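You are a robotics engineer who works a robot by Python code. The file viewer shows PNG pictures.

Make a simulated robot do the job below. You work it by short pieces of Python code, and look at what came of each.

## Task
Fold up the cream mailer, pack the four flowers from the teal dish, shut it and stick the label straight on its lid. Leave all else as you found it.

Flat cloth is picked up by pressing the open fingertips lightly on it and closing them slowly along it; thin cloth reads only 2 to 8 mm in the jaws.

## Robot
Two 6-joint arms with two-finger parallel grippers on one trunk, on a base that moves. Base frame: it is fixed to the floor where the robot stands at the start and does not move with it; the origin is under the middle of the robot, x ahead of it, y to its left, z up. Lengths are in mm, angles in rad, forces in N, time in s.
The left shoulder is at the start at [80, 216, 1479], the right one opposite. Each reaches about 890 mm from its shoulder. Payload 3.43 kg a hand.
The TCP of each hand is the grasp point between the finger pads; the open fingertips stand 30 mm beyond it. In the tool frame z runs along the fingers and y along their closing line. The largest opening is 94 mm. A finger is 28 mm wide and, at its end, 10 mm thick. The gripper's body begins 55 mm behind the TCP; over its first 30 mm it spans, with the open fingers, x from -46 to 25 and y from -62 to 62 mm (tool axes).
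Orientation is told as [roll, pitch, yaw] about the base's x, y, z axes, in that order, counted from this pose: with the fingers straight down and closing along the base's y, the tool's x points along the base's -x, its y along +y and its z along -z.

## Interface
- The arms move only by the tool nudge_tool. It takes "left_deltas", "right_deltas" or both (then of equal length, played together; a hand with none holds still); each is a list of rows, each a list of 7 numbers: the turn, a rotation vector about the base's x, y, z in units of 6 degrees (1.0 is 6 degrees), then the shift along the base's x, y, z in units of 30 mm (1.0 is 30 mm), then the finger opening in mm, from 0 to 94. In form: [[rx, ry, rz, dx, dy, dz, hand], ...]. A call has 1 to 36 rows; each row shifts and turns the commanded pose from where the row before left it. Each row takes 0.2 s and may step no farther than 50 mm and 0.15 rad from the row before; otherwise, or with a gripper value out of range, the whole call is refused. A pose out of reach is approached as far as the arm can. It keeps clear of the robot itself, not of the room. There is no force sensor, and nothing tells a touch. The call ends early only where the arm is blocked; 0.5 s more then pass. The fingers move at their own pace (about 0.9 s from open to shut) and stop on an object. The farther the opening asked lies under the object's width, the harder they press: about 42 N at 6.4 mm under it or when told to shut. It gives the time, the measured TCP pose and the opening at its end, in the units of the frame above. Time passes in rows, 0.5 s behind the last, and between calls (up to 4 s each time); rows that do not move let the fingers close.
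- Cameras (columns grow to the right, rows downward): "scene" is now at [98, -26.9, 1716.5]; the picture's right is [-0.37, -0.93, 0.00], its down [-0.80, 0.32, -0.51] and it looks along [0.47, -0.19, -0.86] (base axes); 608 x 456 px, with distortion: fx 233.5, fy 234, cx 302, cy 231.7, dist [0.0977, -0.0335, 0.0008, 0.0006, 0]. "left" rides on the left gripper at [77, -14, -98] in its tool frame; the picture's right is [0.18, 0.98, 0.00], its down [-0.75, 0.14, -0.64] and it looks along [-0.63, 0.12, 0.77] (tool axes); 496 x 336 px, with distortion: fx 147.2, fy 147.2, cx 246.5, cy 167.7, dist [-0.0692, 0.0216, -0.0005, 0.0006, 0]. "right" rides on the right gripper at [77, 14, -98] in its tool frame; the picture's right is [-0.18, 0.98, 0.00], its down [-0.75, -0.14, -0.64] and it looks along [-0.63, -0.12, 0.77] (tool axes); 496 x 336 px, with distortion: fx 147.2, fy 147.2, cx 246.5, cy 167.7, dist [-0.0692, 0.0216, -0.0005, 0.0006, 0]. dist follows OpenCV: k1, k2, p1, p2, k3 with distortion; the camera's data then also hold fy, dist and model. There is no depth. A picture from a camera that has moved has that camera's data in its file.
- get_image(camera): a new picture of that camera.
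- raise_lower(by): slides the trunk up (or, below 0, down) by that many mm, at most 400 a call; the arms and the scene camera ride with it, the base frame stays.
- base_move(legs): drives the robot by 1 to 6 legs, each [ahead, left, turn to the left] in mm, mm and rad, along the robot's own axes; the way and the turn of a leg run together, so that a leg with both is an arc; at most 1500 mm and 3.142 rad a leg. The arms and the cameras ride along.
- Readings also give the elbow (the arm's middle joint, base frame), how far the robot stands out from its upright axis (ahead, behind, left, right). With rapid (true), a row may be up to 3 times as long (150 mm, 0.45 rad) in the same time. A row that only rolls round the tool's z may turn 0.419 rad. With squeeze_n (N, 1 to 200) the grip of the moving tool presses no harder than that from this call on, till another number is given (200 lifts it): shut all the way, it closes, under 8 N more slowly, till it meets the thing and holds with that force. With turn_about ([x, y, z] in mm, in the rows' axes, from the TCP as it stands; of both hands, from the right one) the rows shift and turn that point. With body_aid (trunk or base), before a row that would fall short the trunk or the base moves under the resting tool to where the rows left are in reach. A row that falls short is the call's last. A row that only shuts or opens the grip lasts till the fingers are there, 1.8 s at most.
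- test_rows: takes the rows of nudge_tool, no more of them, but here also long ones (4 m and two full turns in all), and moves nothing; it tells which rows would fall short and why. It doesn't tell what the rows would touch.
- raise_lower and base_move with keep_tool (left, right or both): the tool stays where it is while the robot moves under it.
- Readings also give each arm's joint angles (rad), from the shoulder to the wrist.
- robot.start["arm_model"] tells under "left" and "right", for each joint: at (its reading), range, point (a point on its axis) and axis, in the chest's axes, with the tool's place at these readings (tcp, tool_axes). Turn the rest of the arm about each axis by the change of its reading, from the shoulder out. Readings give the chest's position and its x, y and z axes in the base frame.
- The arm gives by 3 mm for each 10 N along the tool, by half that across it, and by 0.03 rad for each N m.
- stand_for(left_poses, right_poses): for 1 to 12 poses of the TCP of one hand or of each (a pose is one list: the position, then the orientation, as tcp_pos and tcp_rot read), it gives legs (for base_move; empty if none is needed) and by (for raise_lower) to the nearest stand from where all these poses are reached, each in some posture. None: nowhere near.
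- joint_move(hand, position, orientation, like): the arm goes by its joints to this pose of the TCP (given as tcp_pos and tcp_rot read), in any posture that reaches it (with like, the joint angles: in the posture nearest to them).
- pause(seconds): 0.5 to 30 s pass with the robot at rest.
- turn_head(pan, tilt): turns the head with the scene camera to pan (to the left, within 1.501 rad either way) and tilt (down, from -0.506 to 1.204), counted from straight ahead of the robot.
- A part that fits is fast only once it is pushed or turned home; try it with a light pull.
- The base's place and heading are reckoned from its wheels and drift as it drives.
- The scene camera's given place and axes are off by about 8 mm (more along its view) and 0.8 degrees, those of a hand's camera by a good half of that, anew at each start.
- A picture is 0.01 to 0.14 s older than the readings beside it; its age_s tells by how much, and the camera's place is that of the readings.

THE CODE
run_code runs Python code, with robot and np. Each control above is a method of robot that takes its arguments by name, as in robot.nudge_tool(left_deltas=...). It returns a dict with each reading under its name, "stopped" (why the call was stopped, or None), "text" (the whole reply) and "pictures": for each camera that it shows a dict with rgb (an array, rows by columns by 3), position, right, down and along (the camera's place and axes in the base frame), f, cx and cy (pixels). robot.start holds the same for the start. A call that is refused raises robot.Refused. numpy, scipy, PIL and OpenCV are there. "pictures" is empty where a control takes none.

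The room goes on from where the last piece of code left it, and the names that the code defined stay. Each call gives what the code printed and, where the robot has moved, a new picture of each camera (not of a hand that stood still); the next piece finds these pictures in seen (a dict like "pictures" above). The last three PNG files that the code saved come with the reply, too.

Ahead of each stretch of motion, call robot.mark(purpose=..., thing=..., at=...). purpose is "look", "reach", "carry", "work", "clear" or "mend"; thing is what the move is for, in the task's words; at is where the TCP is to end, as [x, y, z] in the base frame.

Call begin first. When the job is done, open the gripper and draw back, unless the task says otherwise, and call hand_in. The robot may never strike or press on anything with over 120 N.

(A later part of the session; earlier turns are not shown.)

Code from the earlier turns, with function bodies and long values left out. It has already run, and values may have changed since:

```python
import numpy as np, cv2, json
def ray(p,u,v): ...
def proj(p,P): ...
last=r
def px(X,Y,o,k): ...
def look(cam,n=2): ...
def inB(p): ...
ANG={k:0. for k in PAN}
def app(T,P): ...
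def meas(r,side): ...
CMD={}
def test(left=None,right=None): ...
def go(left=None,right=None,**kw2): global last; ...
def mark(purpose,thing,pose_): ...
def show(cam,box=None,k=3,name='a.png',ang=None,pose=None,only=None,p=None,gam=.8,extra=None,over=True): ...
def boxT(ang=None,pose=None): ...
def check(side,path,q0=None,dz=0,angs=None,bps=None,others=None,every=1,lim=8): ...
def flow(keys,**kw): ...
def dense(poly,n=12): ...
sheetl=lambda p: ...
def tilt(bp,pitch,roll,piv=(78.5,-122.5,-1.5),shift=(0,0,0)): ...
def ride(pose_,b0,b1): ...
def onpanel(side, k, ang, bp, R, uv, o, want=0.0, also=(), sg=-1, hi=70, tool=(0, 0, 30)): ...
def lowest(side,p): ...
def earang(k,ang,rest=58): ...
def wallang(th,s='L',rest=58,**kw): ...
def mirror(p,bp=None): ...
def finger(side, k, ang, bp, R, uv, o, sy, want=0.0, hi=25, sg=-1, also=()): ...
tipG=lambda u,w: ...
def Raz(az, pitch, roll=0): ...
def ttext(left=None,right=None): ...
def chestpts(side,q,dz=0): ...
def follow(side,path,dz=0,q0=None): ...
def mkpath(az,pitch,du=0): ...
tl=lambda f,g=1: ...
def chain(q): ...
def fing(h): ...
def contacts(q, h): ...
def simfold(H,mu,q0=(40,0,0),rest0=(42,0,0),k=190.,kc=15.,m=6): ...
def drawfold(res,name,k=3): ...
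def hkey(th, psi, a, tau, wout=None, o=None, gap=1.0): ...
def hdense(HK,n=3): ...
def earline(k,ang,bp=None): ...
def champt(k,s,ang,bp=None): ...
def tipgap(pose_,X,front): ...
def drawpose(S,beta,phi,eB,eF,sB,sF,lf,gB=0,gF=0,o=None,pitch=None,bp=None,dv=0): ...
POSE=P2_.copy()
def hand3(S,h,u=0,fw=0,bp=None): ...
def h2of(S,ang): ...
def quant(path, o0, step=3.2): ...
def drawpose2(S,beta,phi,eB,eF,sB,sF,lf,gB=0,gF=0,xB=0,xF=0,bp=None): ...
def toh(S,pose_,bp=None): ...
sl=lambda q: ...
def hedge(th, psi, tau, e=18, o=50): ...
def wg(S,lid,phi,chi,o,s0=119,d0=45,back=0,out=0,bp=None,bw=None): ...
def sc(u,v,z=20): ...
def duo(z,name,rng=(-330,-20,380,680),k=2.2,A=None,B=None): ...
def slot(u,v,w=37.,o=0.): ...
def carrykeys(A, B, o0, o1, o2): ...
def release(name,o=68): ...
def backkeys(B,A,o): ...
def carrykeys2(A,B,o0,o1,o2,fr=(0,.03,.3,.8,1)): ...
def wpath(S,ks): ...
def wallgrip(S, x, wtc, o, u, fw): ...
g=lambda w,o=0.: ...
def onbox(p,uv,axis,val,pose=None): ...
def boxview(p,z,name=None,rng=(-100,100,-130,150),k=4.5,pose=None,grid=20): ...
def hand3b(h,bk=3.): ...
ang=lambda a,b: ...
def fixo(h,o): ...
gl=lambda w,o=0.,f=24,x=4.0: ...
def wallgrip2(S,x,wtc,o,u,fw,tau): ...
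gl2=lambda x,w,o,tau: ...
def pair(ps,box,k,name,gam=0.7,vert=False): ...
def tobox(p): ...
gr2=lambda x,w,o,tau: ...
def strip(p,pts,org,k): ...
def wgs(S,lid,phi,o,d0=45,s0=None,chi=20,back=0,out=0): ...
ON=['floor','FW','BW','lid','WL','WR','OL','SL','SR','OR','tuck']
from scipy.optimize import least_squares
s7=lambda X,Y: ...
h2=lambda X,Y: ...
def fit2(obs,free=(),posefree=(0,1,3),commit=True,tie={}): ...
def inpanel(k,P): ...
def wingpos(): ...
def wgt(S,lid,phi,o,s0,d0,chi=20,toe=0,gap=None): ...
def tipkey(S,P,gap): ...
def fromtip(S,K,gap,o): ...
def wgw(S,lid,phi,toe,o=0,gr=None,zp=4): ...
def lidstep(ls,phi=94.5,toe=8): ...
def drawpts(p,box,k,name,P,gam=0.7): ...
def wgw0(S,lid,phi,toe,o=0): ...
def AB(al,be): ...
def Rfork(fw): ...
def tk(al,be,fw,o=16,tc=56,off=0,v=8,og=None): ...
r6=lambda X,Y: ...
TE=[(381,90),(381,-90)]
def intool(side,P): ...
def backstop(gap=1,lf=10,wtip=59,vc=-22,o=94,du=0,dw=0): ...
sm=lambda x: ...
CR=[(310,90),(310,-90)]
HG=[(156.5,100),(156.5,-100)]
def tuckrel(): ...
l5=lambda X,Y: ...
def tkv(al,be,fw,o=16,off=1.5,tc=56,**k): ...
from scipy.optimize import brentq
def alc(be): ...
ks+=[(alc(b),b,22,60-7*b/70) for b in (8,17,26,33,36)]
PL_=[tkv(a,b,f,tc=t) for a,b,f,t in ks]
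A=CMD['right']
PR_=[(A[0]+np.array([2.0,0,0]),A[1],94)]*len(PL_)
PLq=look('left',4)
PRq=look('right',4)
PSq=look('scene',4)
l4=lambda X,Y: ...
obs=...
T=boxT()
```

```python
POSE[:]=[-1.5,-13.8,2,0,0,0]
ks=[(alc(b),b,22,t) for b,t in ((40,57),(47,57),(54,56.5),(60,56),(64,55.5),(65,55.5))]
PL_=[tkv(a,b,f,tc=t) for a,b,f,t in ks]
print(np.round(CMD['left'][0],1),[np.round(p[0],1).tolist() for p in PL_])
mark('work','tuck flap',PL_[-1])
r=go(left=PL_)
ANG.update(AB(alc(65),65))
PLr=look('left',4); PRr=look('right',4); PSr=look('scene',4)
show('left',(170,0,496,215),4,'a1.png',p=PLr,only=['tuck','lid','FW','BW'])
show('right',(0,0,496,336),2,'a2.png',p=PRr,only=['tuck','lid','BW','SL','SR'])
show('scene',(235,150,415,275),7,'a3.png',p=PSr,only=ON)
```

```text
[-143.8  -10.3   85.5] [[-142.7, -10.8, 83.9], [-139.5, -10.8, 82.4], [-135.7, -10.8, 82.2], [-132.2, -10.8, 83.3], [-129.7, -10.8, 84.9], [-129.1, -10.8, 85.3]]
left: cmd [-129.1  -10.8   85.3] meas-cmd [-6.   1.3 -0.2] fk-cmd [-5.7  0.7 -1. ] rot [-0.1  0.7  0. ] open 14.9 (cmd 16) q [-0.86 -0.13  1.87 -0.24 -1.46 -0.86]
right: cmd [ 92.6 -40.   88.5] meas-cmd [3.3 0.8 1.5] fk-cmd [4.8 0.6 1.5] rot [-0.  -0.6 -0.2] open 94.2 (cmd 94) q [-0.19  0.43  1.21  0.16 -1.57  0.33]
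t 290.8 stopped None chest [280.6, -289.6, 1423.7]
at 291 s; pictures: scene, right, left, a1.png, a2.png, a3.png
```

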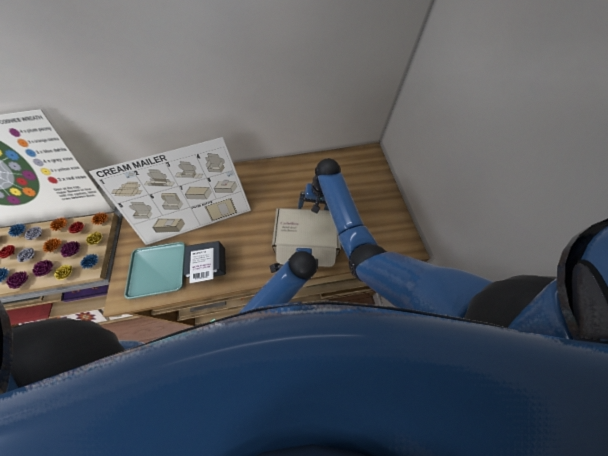

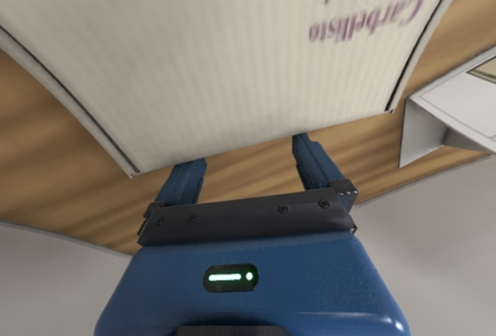

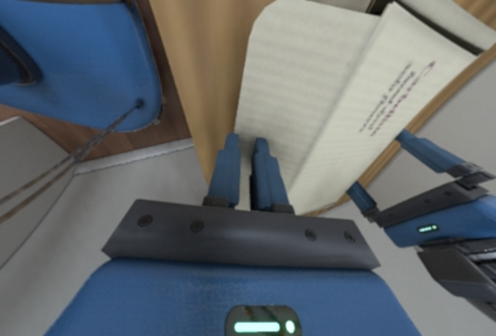

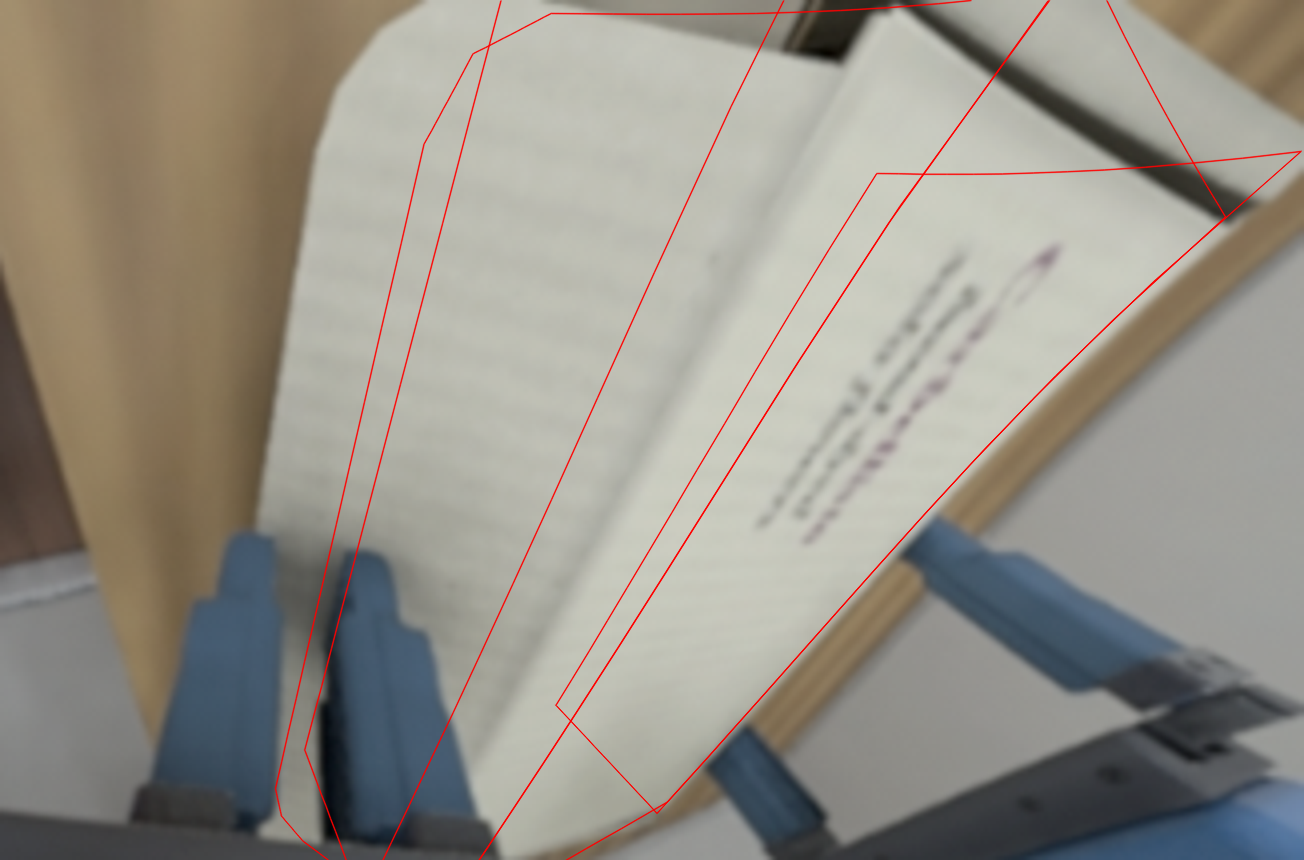

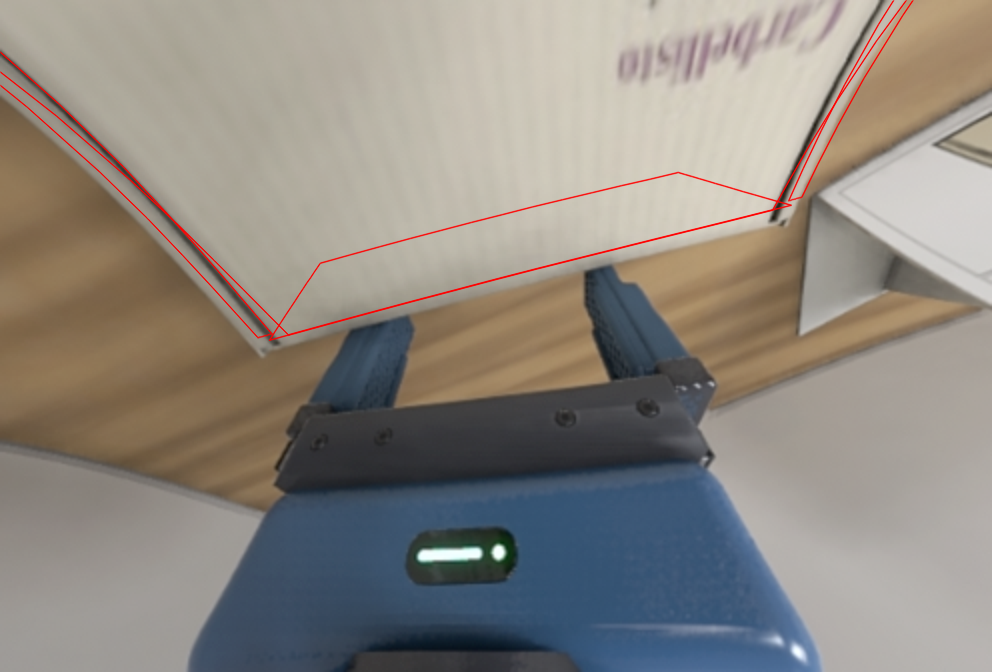

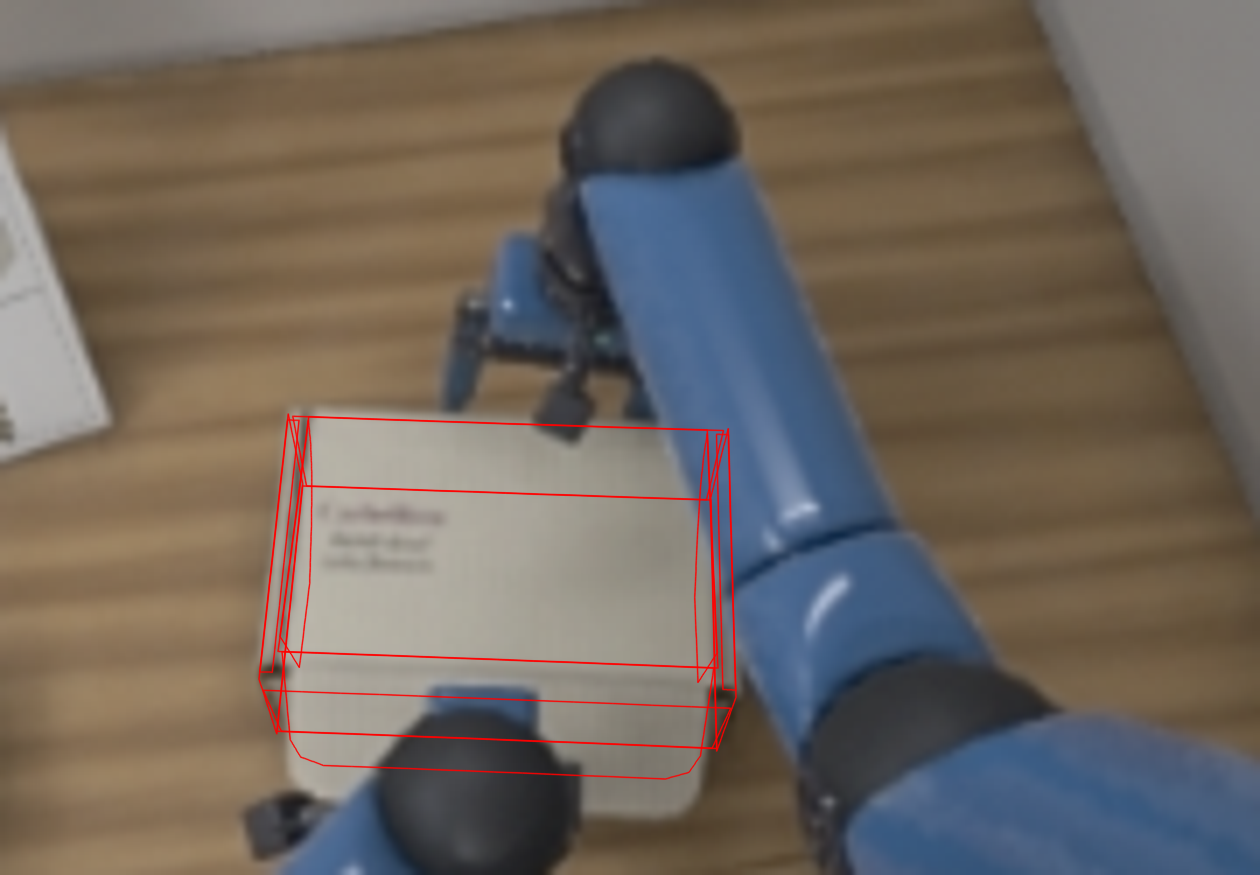

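```python
def fit3(obs,free=(),posefree=(0,1,3),commit=False,z=-2.5,extra=()):
    def un(x):
        ps=POSE.copy(); ps[list(posefree)]=x[:len(posefree)]
        return ps,dict(zip(free,x[len(posefree):len(posefree)+len(free)])),dict(zip(extra,x[len(posefree)+len(free):]))
    def rs(x):
        ps,a,e=un(x); T=boxT(a,ps); out=[]
        def P3(n,xy):
            X,Y=xy
            if n=='tuck' and X>350: X+=e.get('tl',0)
            if n in('lid','tuck'): Y+=np.sign(Y)*e.get('hw',0)
            return app(T[n],np.array([[X,Y,e.get('z',z)]]))[0]
        for p,n,xy,uv in obs:
            q=inB(p)
            if np.ndim(xy)==1: out+=list(np.ravel(proj(q,P3(n,xy)[None]))-np.array(uv))
            else:
                A_,B_=P3(n,xy[0]),P3(n,xy[1]); d=np.ravel(ray(q,*uv))[-3:]; d=d/np.linalg.norm(d)
                nn=np.cross(A_-q['position'],B_-q['position']); nn/=np.linalg.norm(nn); out.append(nn@d*q['f'])
        return np.array(out)
    x0=np.r_[POSE[list(posefree)],[ANG[k] for k in free],[z if k=='z' else 0 for k in extra]]
    f=least_squares(rs,x0,loss='soft_l1',f_scale=1.5); ps,a,e=un(f.x)
    print(np.round(ps,1),{k:round(float(v),1) for k,v in {**a,**e}.items()},np.round(f.fun,1))
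    if commit: POSE[:]=ps; ANG.update({k:float(v) for k,v in a.items()})
    return ps,a,e
ANG.update(lid=88,tuck=32)
obsr=[(PLr,'tuck',TE,l4(314,170)),(PLr,'tuck',TE,l4(279,380)),(PLr,'tuck',TE,l4(258,520)),(PLr,'lid',(308,111),l4(895,8)),(PLr,'tuck',(313,109),l4(843,65)),
 (PLr,'tuck',[(310,109),(365,107)],l4(600,14)),(PLr,'lid',(158,111),l4(1225,224)),(PLr,'lid',[(158,111),(310,111)],l4(1050,120)),
 (PLr,'SL',[(-76,207),(76,207)],l4(1080,105)),
 (PRr,'lid',(158,-111),h2(281,345)),(PRr,'lid',(158,111),h2(768,222)),
 (PRr,'lid',[(158,-111),(310,-111)],h2(0,48)),(PRr,'lid',[(158,111),(310,111)],h2(879,0)),
 (PRr,'SR',[(-76,-207),(76,-207)],h2(0,57)),(PRr,'SL',[(-76,207),(76,207)],h2(886,0)),
 (PSr,'tuck',TE,s7(650,818)),(PSr,'lid',CR,s7(650,676)),(PSr,'BW',HG,s7(400,409)),(PSr,'OL',(-80,201.5),s7(260,672))]
fit3(obsr,('lid','tuck'),(0,1,2,3,4,5),z=-2)
fit3(obsr,('lid','tuck'),(0,1,2,3,4,5),z=-2,extra=('hw','tl'))
ps,a,e=fit3(obsr,('lid','tuck'),(0,1,2,3,4),z=-2,extra=('hw',),commit=True)
tuckrel()
show('left',(170,0,496,215),4,'a1.png',p=PLr,only=['tuck','lid','FW','BW','SL'])
pair([PLq,PLr],(340,0,420,50),8,'a2.png',0.6)
```

```text
[  6.5 -16.2  -1.5  -0.5  -3.4  -0.9] {'lid': 86.5, 'tuck': 28.1} [ 0.5  1.2  1.2 -0.7  3.7  0.1 -7.3 -1.8  0.5  1.2  0.4  0.6  0.1 -0.6
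  0.5 -2.4  0.   0.5 -0.4 -0.7  0.3  0.1 -0.2 -0.2  0.9]
[  6.6 -16.3  -1.8  -0.5  -1.9  -0.3] {'lid': 88.1, 'tuck': 42.5, 'hw': 1.8, 'tl': 6.2} [-0.4  0.2  0.1  0.5  3.3 -0.4 -7.5 -0.1  0.9  0.4  0.1  0.3  0.2 -0.4
 -0.6 -0.5  0.1  0.8 -0.4 -0.8  0.3  0.4  0.   0.1  0. ]
[  5.2 -16.3  -1.7  -0.2  -2.    0. ] {'lid': 87.8, 'tuck': 27.5, 'hw': 1.5} [ 0.8  1.4  1.3 -0.8  5.   0.1 -6.1 -1.6  0.7  0.7  0.5  0.2 -0.  -1.6
  0.4 -2.3  0.1  0.6 -0.4 -0.5  0.3  0.1 -0.3  0.2  0.5]
alpha 87.3 beta 27.5 tip in tool [[  0.  -13.3  33.8]]
  finger y=7.5: t 50.0 n -1.8
  finger y=17.4: t 40.1 n -0.8
  finger y=-7.5: t 64.9 n -3.2
  backstop [ 1.289e+02 -6.850e+01 -1.000e-01]
  backstop [146.9  33.9  -0.4]
at 291 s; pictures: a1.png, a2.png
```

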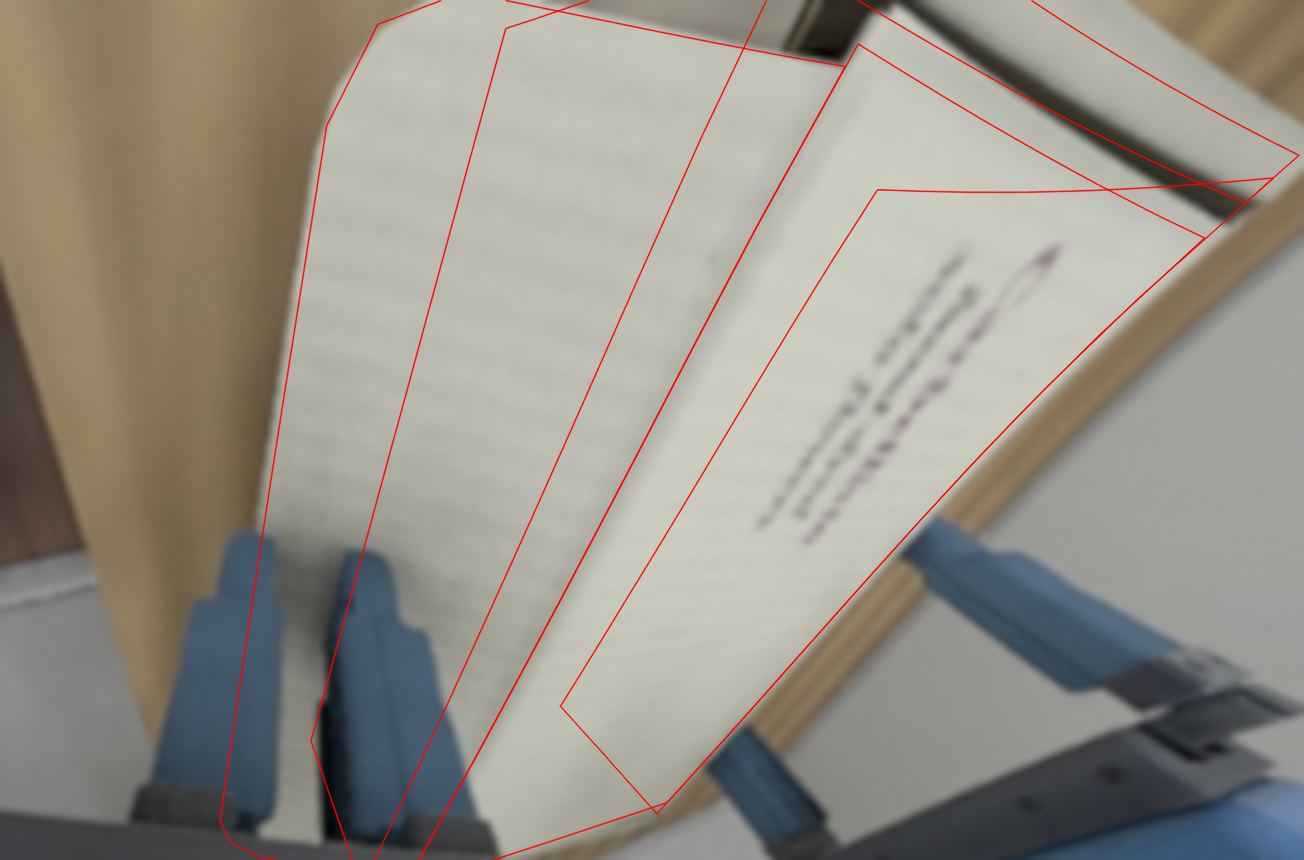

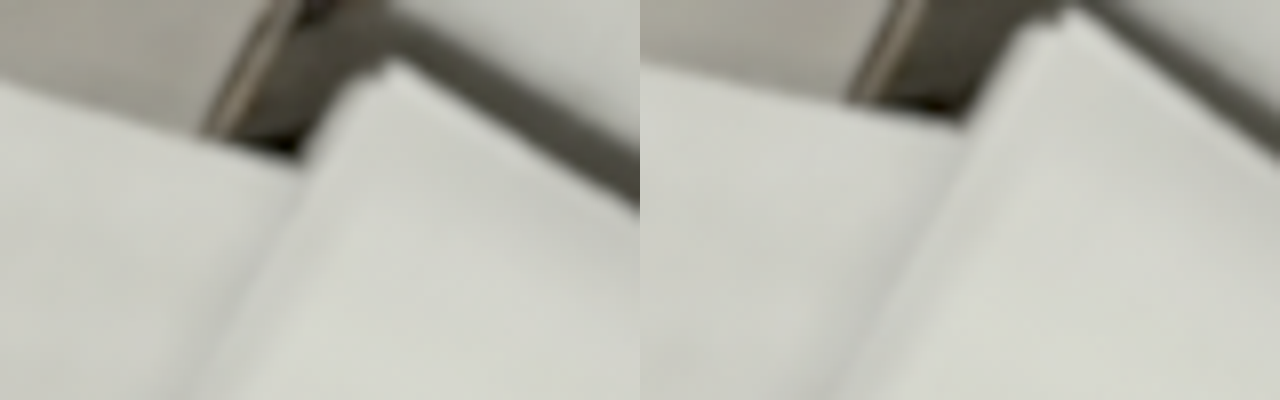

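```python
POSE[:]=[2.5,-15.5,1.5,0,0,0]
def tks(al,be,t=41,give=5.5,fw=22,o=16,off=1.5):
    P=tk(al,be,fw,o,tc=t+10,off=off,v=4.5); return (P[0]+np.array([give,0,0]),P[1],o)
print(np.round(CMD['left'][0],1),[(b,np.round(tks(alc(b),b)[0],1).tolist()) for b in (30,35,40,45)])
ks=[(85.5,45),(84,52),(82,59),(79,66),(77,70),(76.5,71)]
PL_=[tks(*k) for k in ks]
print([np.round(p[0],1).tolist() for p in PL_])
mark('work','tuck flap',PL_[-1])
r=go(left=PL_)
ANG.update(AB(76.5,71))
PLs=look('left',4); PRs=look('right',4); PSs=look('scene',4)
show('left',(170,0,496,215),4,'a1.png',p=PLs,only=['tuck','lid','FW','BW'])
show('right',(0,0,496,336),2,'a2.png',p=PRs,only=['tuck','lid','BW','SL','SR'])
show('scene',(235,150,415,275),7,'a3.png',p=PSs,only=ON)
```

```text
[-129.1  -10.8   85.3] [(30, [-131.6, -11.0, 89.8]), (35, [-130.1, -11.0, 88.2]), (40, [-128.4, -11.0, 87.0]), (45, [-126.4, -11.0, 86.2])]
[[-126.6, -11.0, 87.9], [-123.7, -11.0, 88.9], [-120.5, -11.0, 91.6], [-117.0, -11.0, 97.7], [-114.7, -11.0, 102.1], [-114.1, -11.0, 103.2]]
left: cmd [-114.1  -11.   103.2] meas-cmd [-2.9  1.8  0.4] fk-cmd [-0.8  0.   0.4] rot [-0.1  0.3  0.1] open 16.4 (cmd 16) q [-0.82 -0.09  1.89 -0.23 -1.5  -0.9 ]
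right: cmd [ 92.6 -40.   88.5] meas-cmd [1.4 0.4 0.4] fk-cmd [1.6 1.1 0.3] rot [-0.  -0.1 -0.1] open 94.2 (cmd 94) q [-0.19  0.43  1.21  0.16 -1.58  0.33]
t 292.3 stopped None chest [281.0, -289.6, 1423.7]
at 292 s; pictures: scene, left, a1.png, a2.png, a3.png
```

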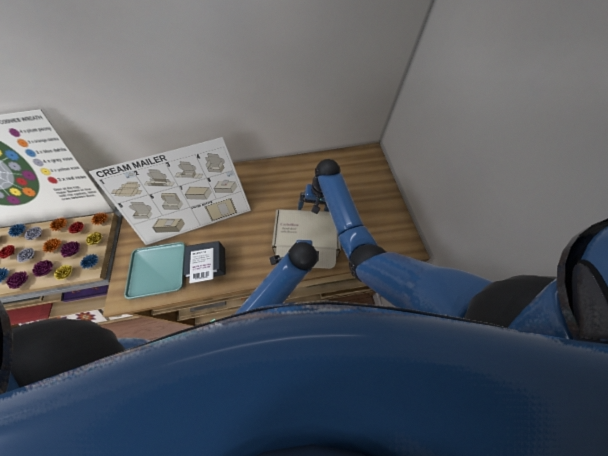

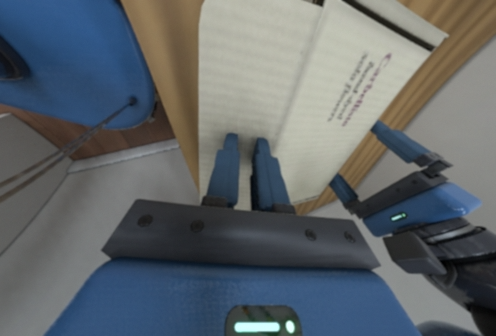

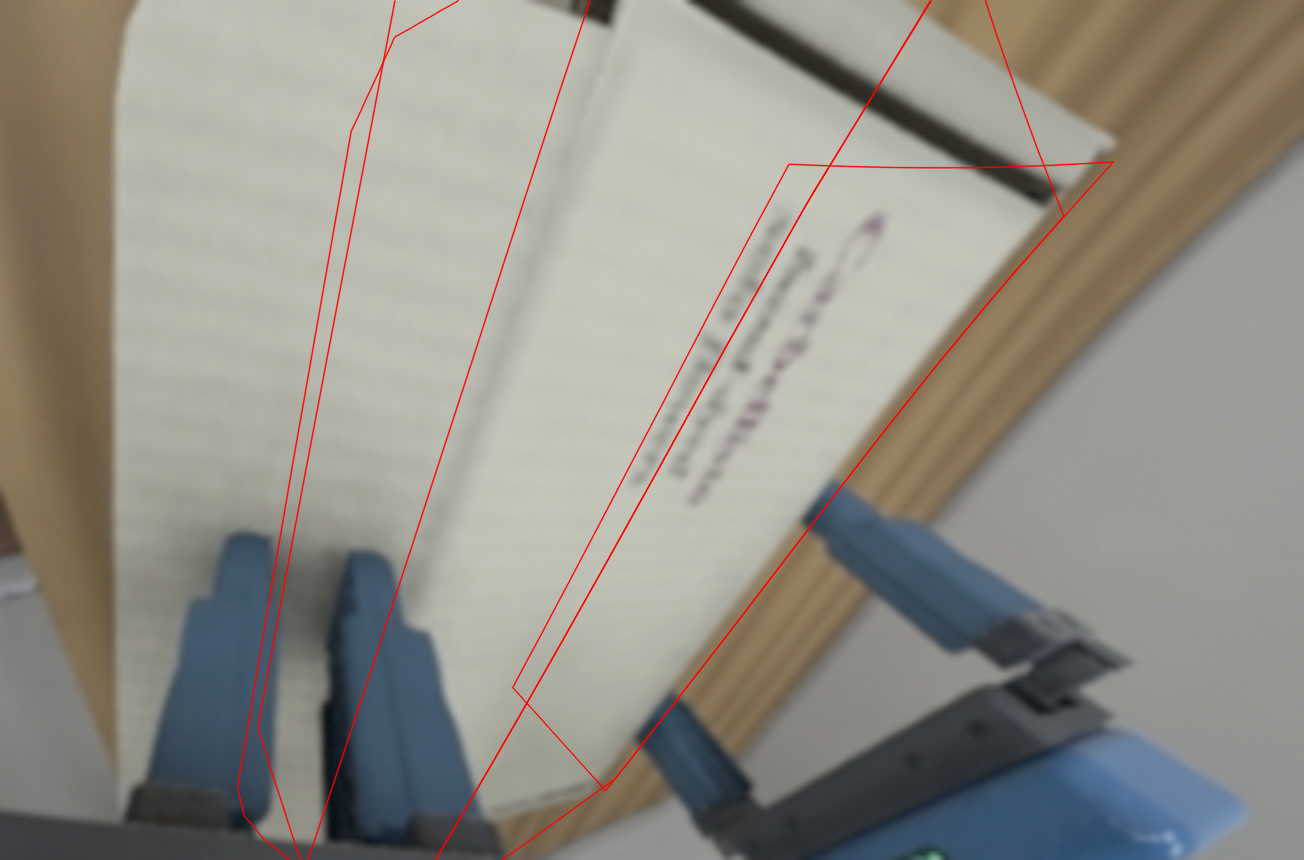

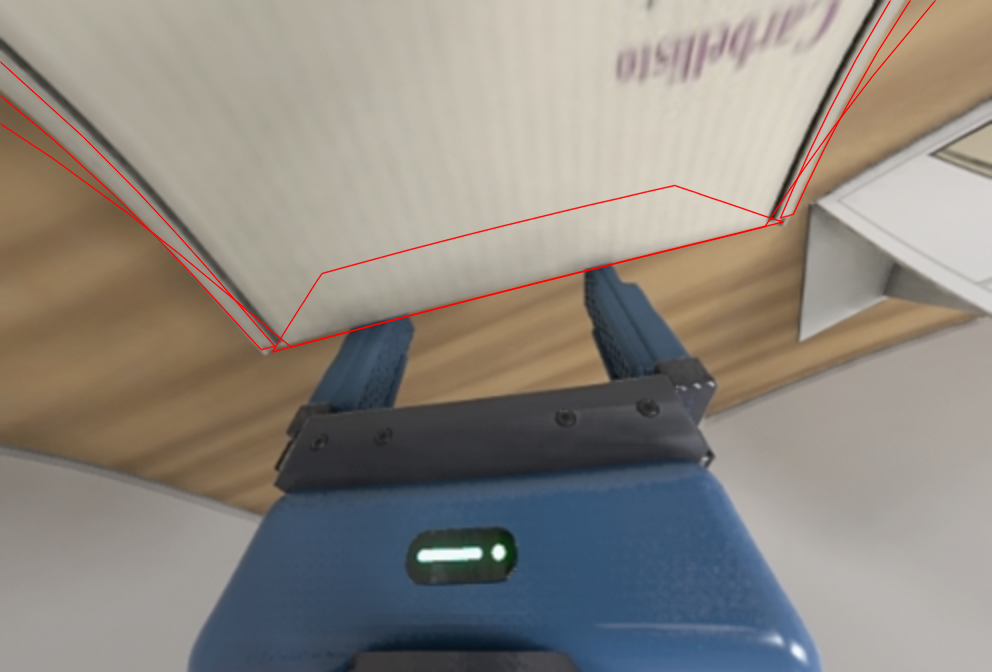

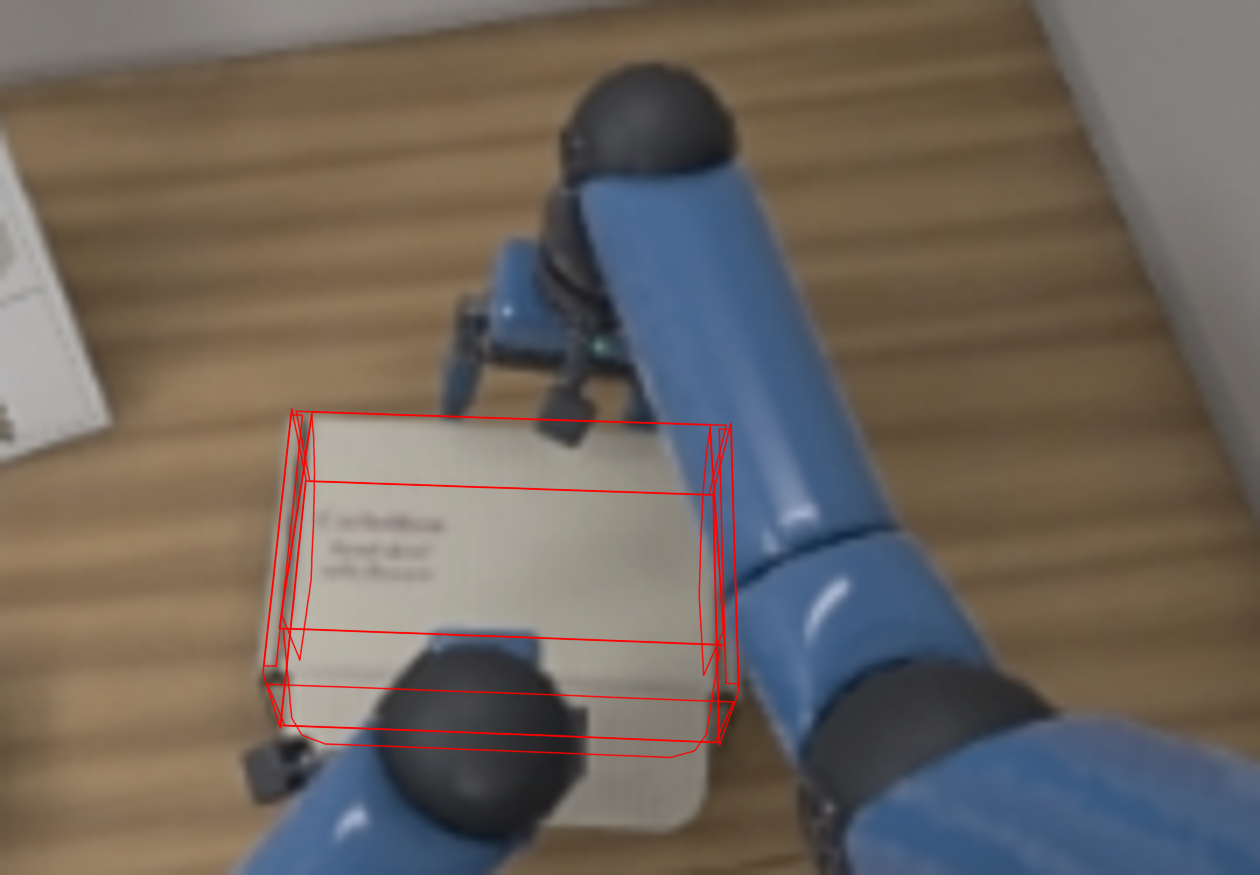

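```python
A=CMD['left']
PL_=[(A[0]+np.array(d),A[1],16) for d in ([-3,0,2],[-4,0,9],[-4,0,18],[-4,0,22])]
mark('mend','tuck flap',PL_[-1])
r=go(left=PL_)
ANG.update(AB(88,16))
PLt=look('left',4); PRt=look('right',4); PSt=look('scene',4)
show('left',(120,0,496,230),3,'a1.png',p=PLt,only=['tuck','lid','FW','BW'])
show('right',(0,0,496,336),2,'a2.png',p=PRt,only=['tuck','lid','BW','SL','SR'])
show('scene',(235,150,415,275),7,'a3.png',p=PSt,only=ON)
```

```text
left: cmd [-118.1  -11.   125.2] meas-cmd [-2.4  1.8  0.8] fk-cmd [-1.1  1.1  0.5] rot [-0.2  0.1  0.1] open 16.3 (cmd 16) q [-0.83 -0.09  1.96 -0.24 -1.56 -0.91]
right: cmd [ 92.6 -40.   88.5] meas-cmd [ 0.4  1.5 -0.7] fk-cmd [ 0.3  0.7 -0.4] rot [-0.   0.2  0.2] open 94.2 (cmd 94) q [-0.19  0.43  1.2   0.16 -1.58  0.32]
t 293.5 stopped None chest [280.8, -289.6, 1423.7]
at 294 s; pictures: scene, left, a1.png, a2.png, a3.png
```

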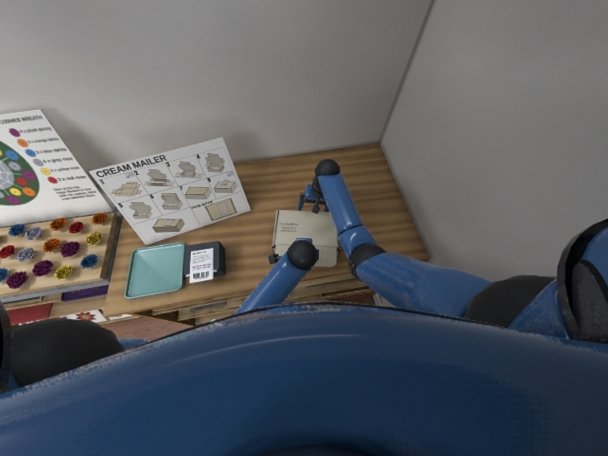

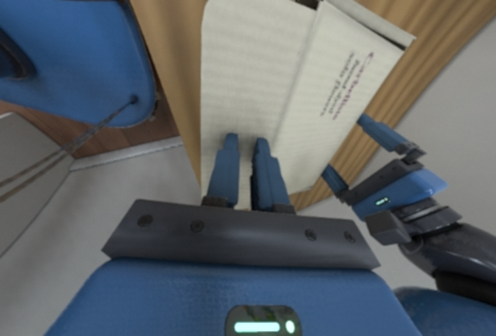

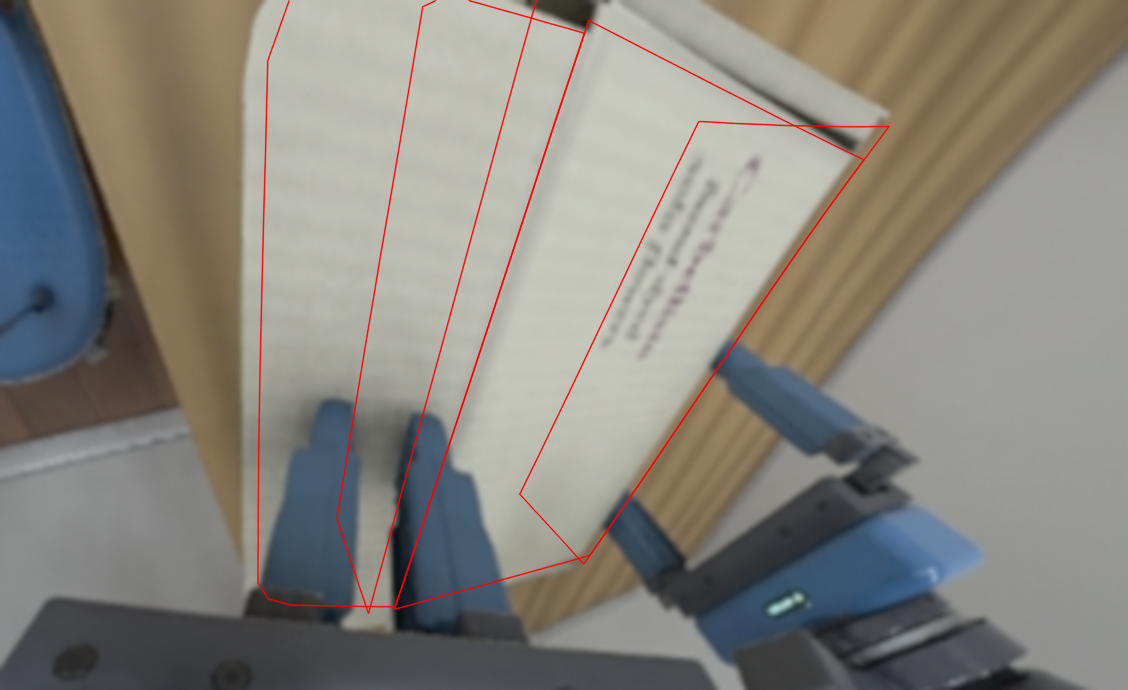

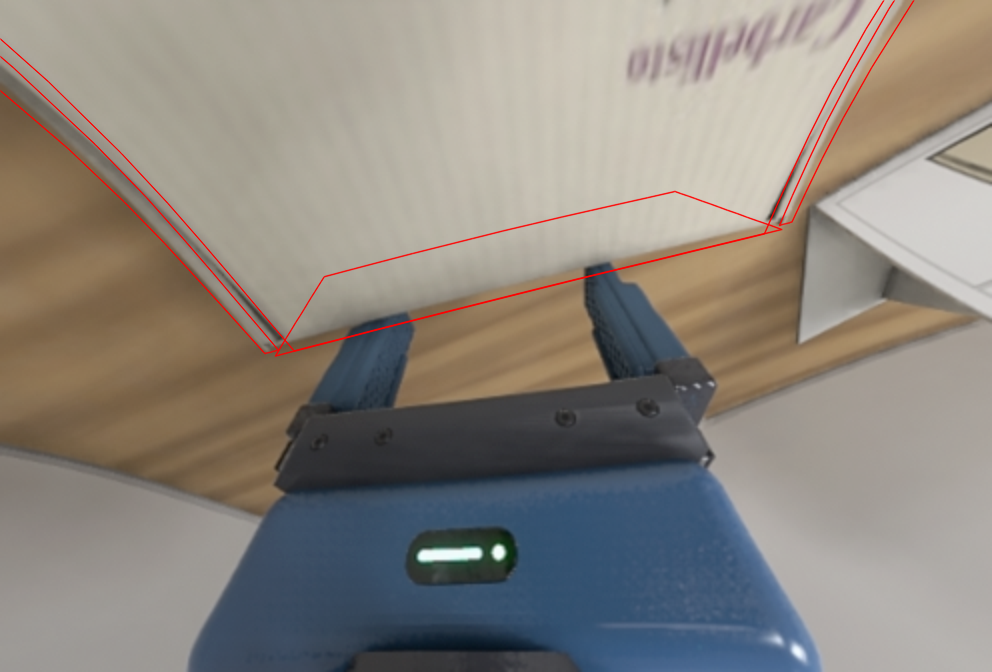

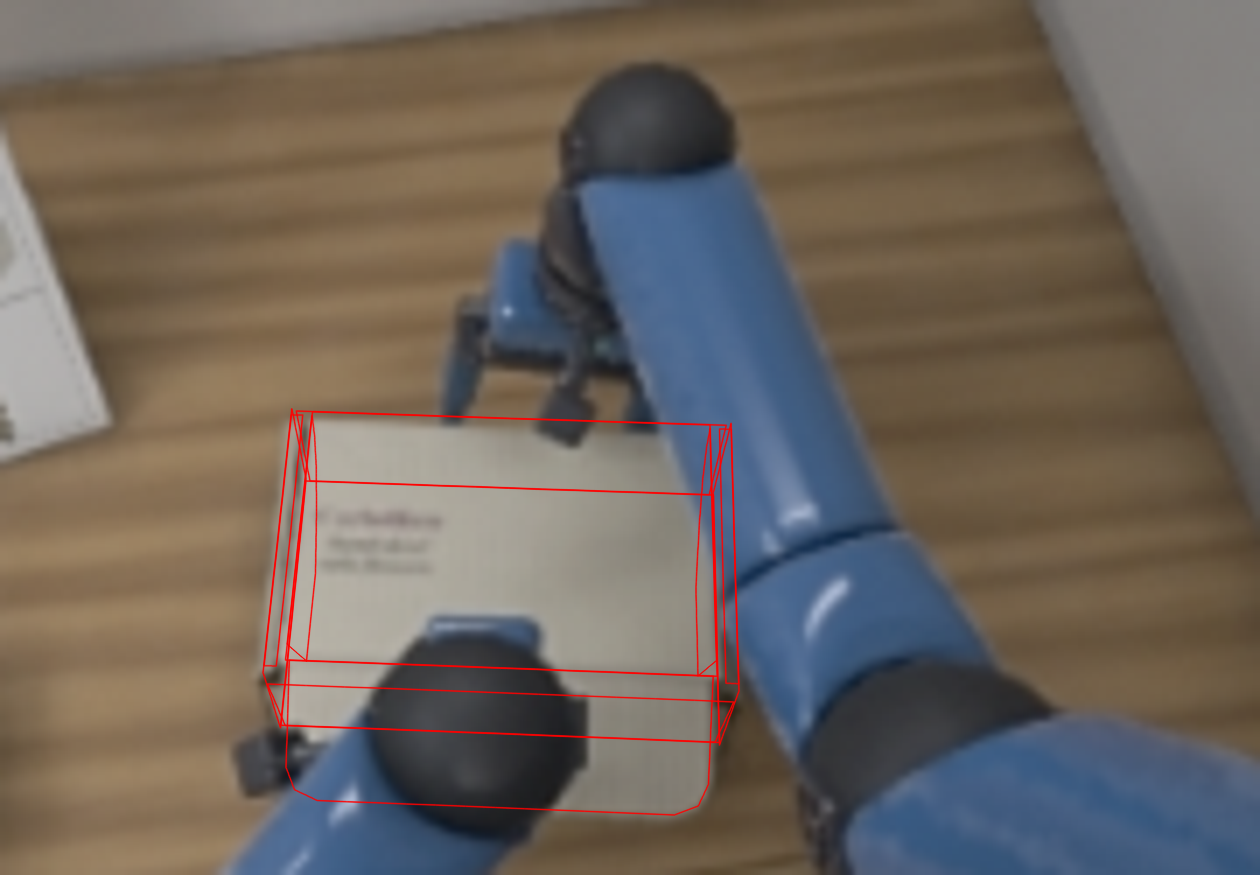

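```python
l3=lambda X,Y:px(X,Y,(120,0),3)
show('left',(190,0,430,200),5,'a1.png',p=PLt,over=False)
pair([PRs,PRt],(0,10,160,190),4,'a2.png',0.8)
pair([PRs,PRt],(360,0,470,125),6,'a3.png',0.8)
```

```text
at 294 s; pictures: a1.png, a2.png, a3.png
```

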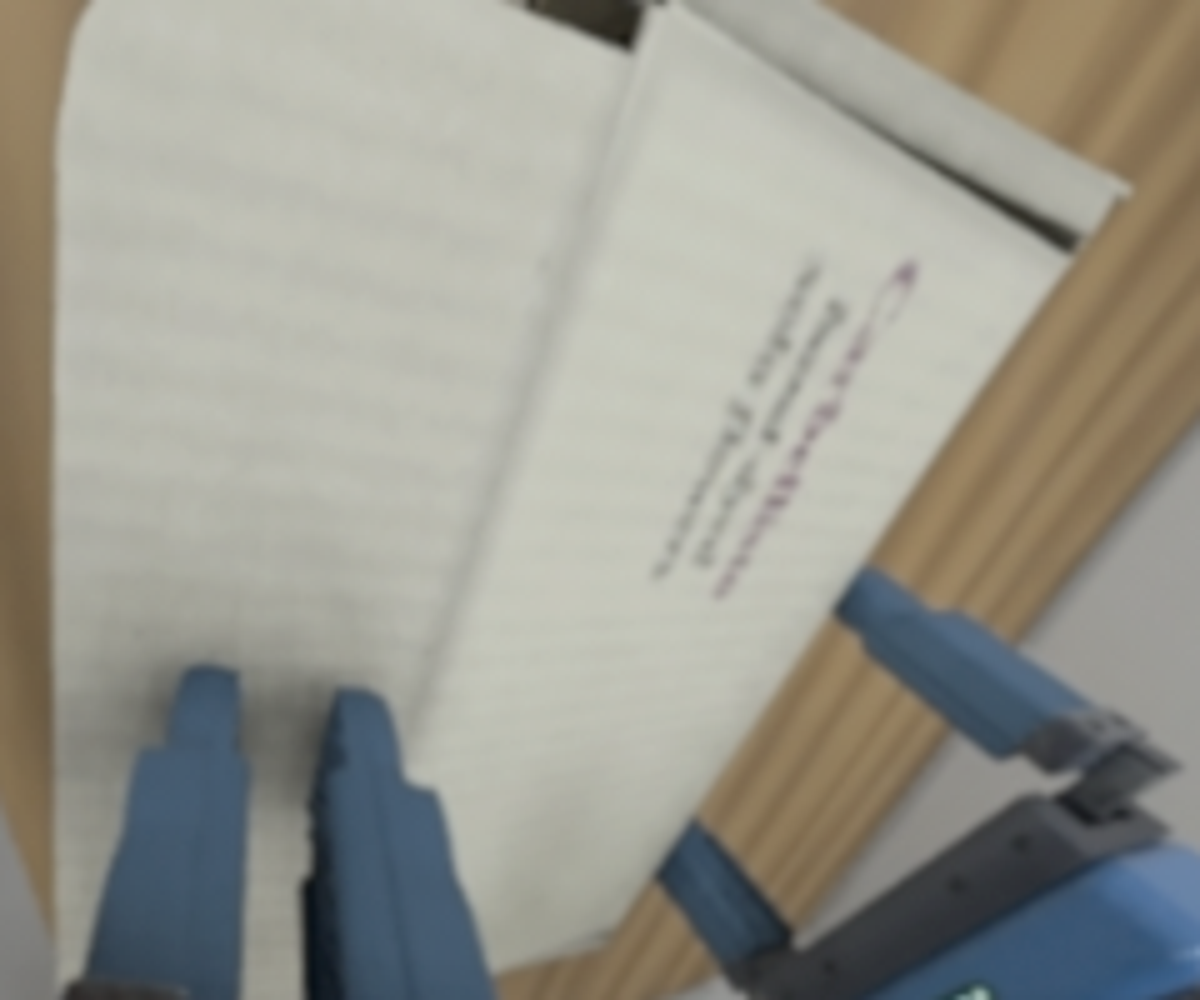

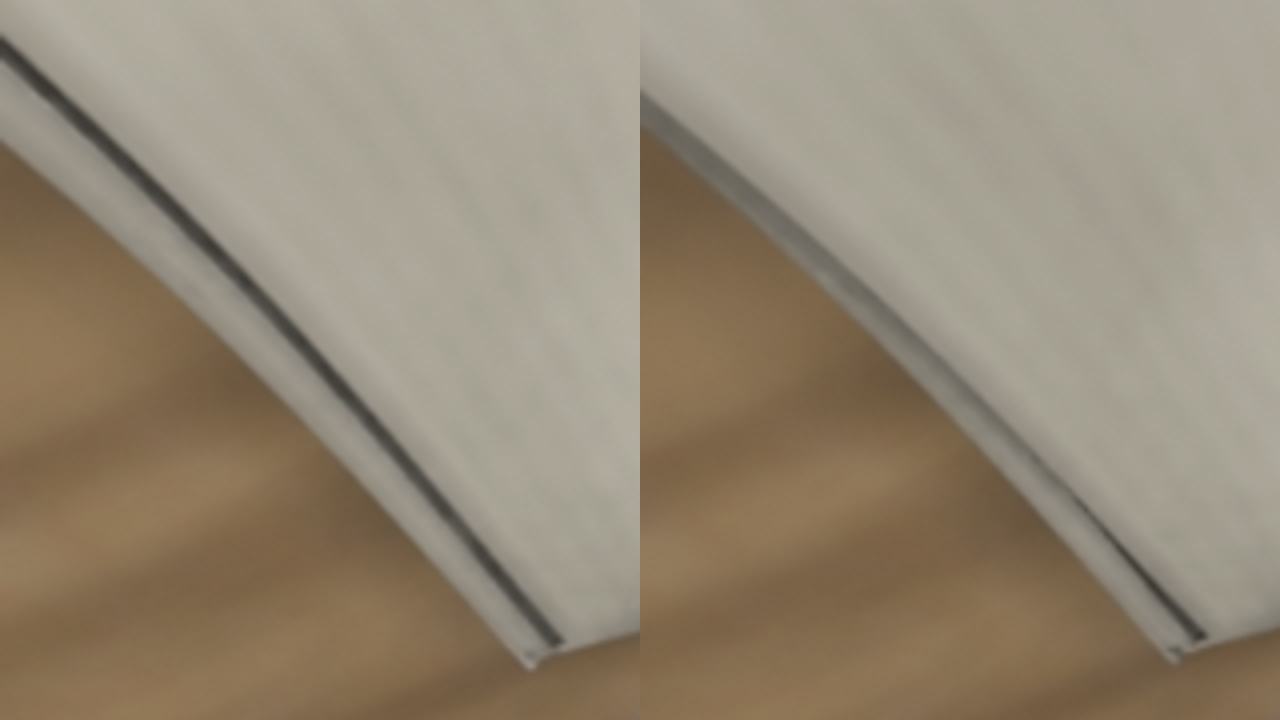

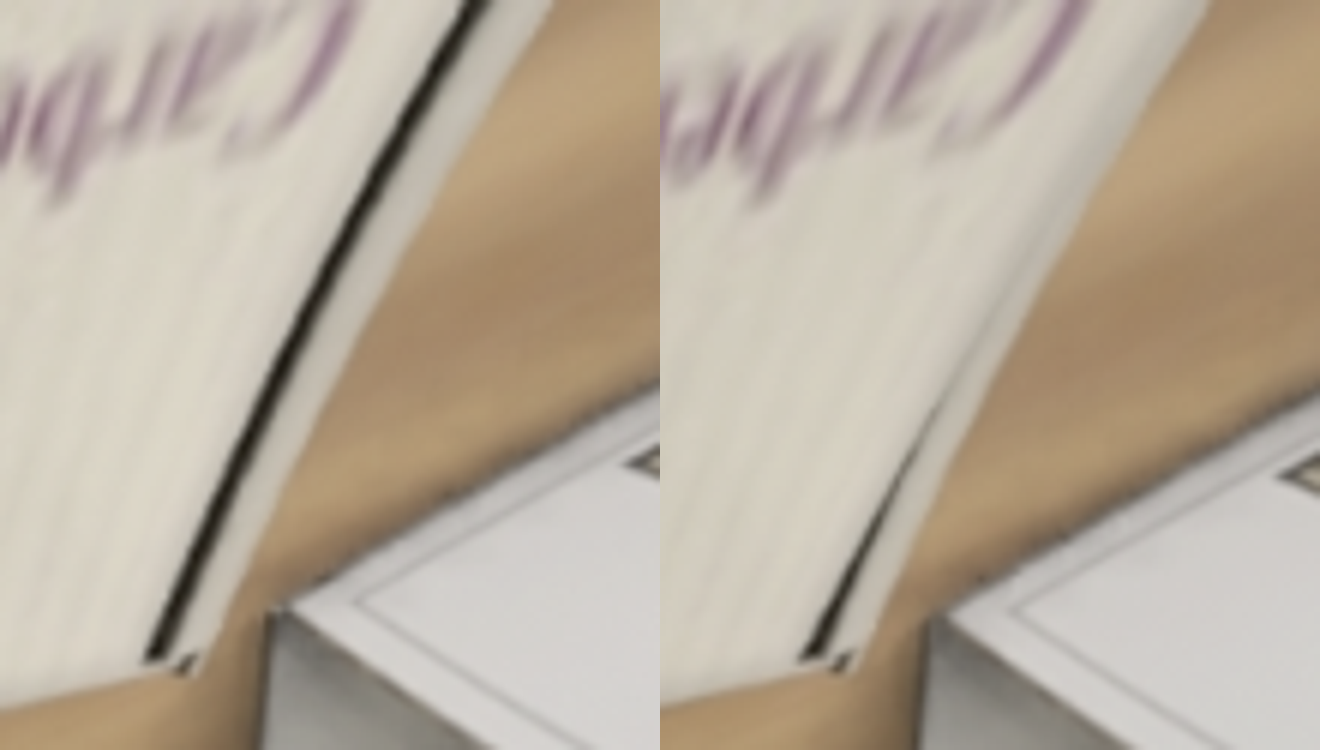

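```python
l5=lambda X,Y:px(X,Y,(190,0),5); ra=lambda X,Y:px(X-640,Y,(0,10),4); rb=lambda X,Y:px(X-660,Y,(360,0),6)
ANG.update(lid=83,tuck=12)
obst=[(PLt,'tuck',TE,l5(58,170)),(PLt,'tuck',TE,l5(53,500)),(PLt,'tuck',TE,l5(55,900)),
 (PLt,'lid',CR,l5(570,240)),(PLt,'lid',CR,l5(440,640)),(PLt,'lid',(158,111),l5(1072,254)),(PLt,'lid',[(158,111),(310,111)],l5(700,15)),(PLt,'lid',[(158,111),(310,111)],l5(900,145)),
 (PLt,'OL',[(-76,200),(76,200)],l5(900,55)),
 (PRt,'lid',(158,-111),ra(1208,637)),(PRt,'lid',(158,111),rb(798,660)),
 (PRt,'lid',[(158,-111),(310,-111)],ra(640,92)),(PRt,'lid',[(158,111),(310,111)],rb(1160,30)),
 (PRt,'OR',[(-76,-200),(76,-200)],ra(640,130)),(PRt,'OL',[(-76,200),(76,200)],rb(1210,0)),
 (PSt,'tuck',TE,s7(650,818)),(PSt,'BW',HG,s7(400,420)),(PSt,'OL',(-80,201.5),s7(260,680))]
fit3(obst,('lid','tuck'),(0,1,2,3),z=-2,extra=('hw','tl'))
ps,a,e=fit3(obst,('lid','tuck'),(0,1,2,3),z=-2,extra=('hw',),commit=True)
tuckrel()
```

```text
[ -2.  -15.7  -2.2  -0.2   0.    0. ] {'lid': 85.2, 'tuck': 9.3, 'hw': 1.4, 'tl': 2.4} [-0.4  0.1  0.3  0.7 -0.   0.3  0.2  0.8  0.3  0.1 -0.7  0.2  0.6  0.1
 -0.7 -0.1  1.1 -0.9 -0.  -0.2 -0.2  0.3]
[ -3.2 -15.7  -1.5  -0.2   0.    0. ] {'lid': 85.1, 'tuck': 15.9, 'hw': 0.8} [ 0.7  1.2  1.1  0.3 -0.4  0.2  0.5  1.1  0.5  0.3 -1.1 -0.4  1.4 -0.9
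 -0.8 -0.3  0.7 -0.5 -0.1 -0.3 -0.2  0.6]
alpha 84.6 beta 15.9 tip in tool [[  0.3 -42.1  34.9]]
  finger y=8.2: t 22.7 n -14.7
  finger y=18.1: t 12.9 n -16.7
  finger y=-8.2: t 38.6 n -11.5
  backstop [129.4 -68.7  -3.4]
  backstop [147.4  33.7  -2.8]
at 294 s; pictures: none, as the robot has not moved
```

```python
POSE[:]=[-1.5,-15.2,0,0,0,0]; ANG.update(BW=89.5,FW=88.5)
def tko(al,be,t,give=0,fw=22,o=16,off=1.5,v=4.2):
    T=boxT(AB(al,be))['tuck']; R=Rfork(fw)
    C=app(T,np.array([[310+t,v,-1-off]]))[0]
    return (C-R@np.array([0,o/2+10,30])+np.array([give,0,0]),R,o)
print([(b,round(alc(b),1)) for b in (15,30,45,55,65,70,75,80)])
P0=flow([CMD['left'],tko(84.6,13,45,off=16),tko(85,13,63,off=7)],vmax=25,wmax=0.1,n=3,e1=0.6)
ks=[(87.5,14,63,0),(alc(20),20,63,1.5),(alc(29),29,62.5,3),(alc(38),38,62,4),(alc(47),47,61.5,4),(alc(55),55,61,4),(alc(62),62,60.5,4),(alc(68),68,60,4),(alc(70),70,60,4)]
PL_=P0+[tko(*k) for k in ks]
print([np.round(p[0],1).tolist() for p in PL_])
print(check('left',PL_[3:],angs=[AB(k[0],k[1]) for k in ks],lim=25,every=2))
print(test(PL_,None))
mark('work','tuck flap',PL_[-1])
r=go(left=PL_)
ANG.update(AB(alc(70),70))
PLu=look('left',4); PRu=look('right',4); PSu=look('scene',4)
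show('left',(170,0,496,215),4,'a1.png',p=PLu,only=['tuck','lid','FW','BW'])
show('right',(0,0,496,336),2,'a2.png',p=PRu,only=['tuck','lid','BW','SL','SR'])
show('scene',(235,150,415,275),7,'a3.png',p=PSu,only=ON)
```

```text
[(15, 89.3), (30, 88.5), (45, 87.4), (55, 86.3), (65, 84.6), (70, 83.4), (75, 81.8), (80, 79.5)]
[[-128.7, -11.0, 126.3], [-153.0, -11.0, 122.9], [-166.7, -11.0, 111.6], [-165.8, -11.0, 95.7], [-162.6, -11.0, 83.4], [-157.3, -11.0, 76.2], [-151.3, -11.0, 70.2], [-145.4, -11.0, 65.5], [-139.5, -11.0, 63.0], [-134.1, -11.0, 62.4], [-129.3, -11.0, 63.5], [-127.8, -11.0, 64.1]]
l 0 [-166.  -11.   96.] o16 q [-0.93 -0.19  1.96 -0.27 -1.49 -0.79]  dq0.12 tuck:f+=1
l 2 [-157.  -11.   76.] o16 q [-0.91 -0.18  1.88 -0.27 -1.43 -0.79]  dq0.03 tuck:f+=2
l 4 [-145.  -11.   66.] o16 q [-0.88 -0.15  1.83 -0.26 -1.39 -0.81]  dq0.03 tuck:f+=0
l 6 [-134.  -11.   62.] o16 q [-0.86 -0.13  1.8  -0.26 -1.38 -0.83]  dq0.01 tuck:f+=0
l 8 [-128.  -11.   64.] o16 q [-0.85 -0.12  1.79 -0.25 -1.38 -0.85]  dq0.00 FW:f+=20 tuck:f+=0
[-0.8462364  -0.11735572  0.          1.78848539 -0.25221134 -1.38093153
 -0.84582433]
left_deltas 12 rows, max step 24.6 mm 0.0 rad
every row is in reach
None
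left: cmd [-127.8  -11.    64.1] meas-cmd [-2.4  1.  -2. ] fk-cmd [-2.5  1.2 -1.3] rot [-0.1  0.7  0.1] open 15.4 (cmd 16) q [-0.85 -0.13  1.8  -0.24 -1.39 -0.85]
right: cmd [ 92.6 -40.   88.5] meas-cmd [3.1 0.9 1.1] fk-cmd [3.8 0.3 1.2] rot [-0.1 -0.2 -0.1] open 94.2 (cmd 94) q [-0.19  0.43  1.21  0.16 -1.57  0.33]
t 296.2 stopped None chest [281.1, -289.6, 1423.7]
at 296 s; pictures: scene, left, a1.png, a2.png, a3.png
```

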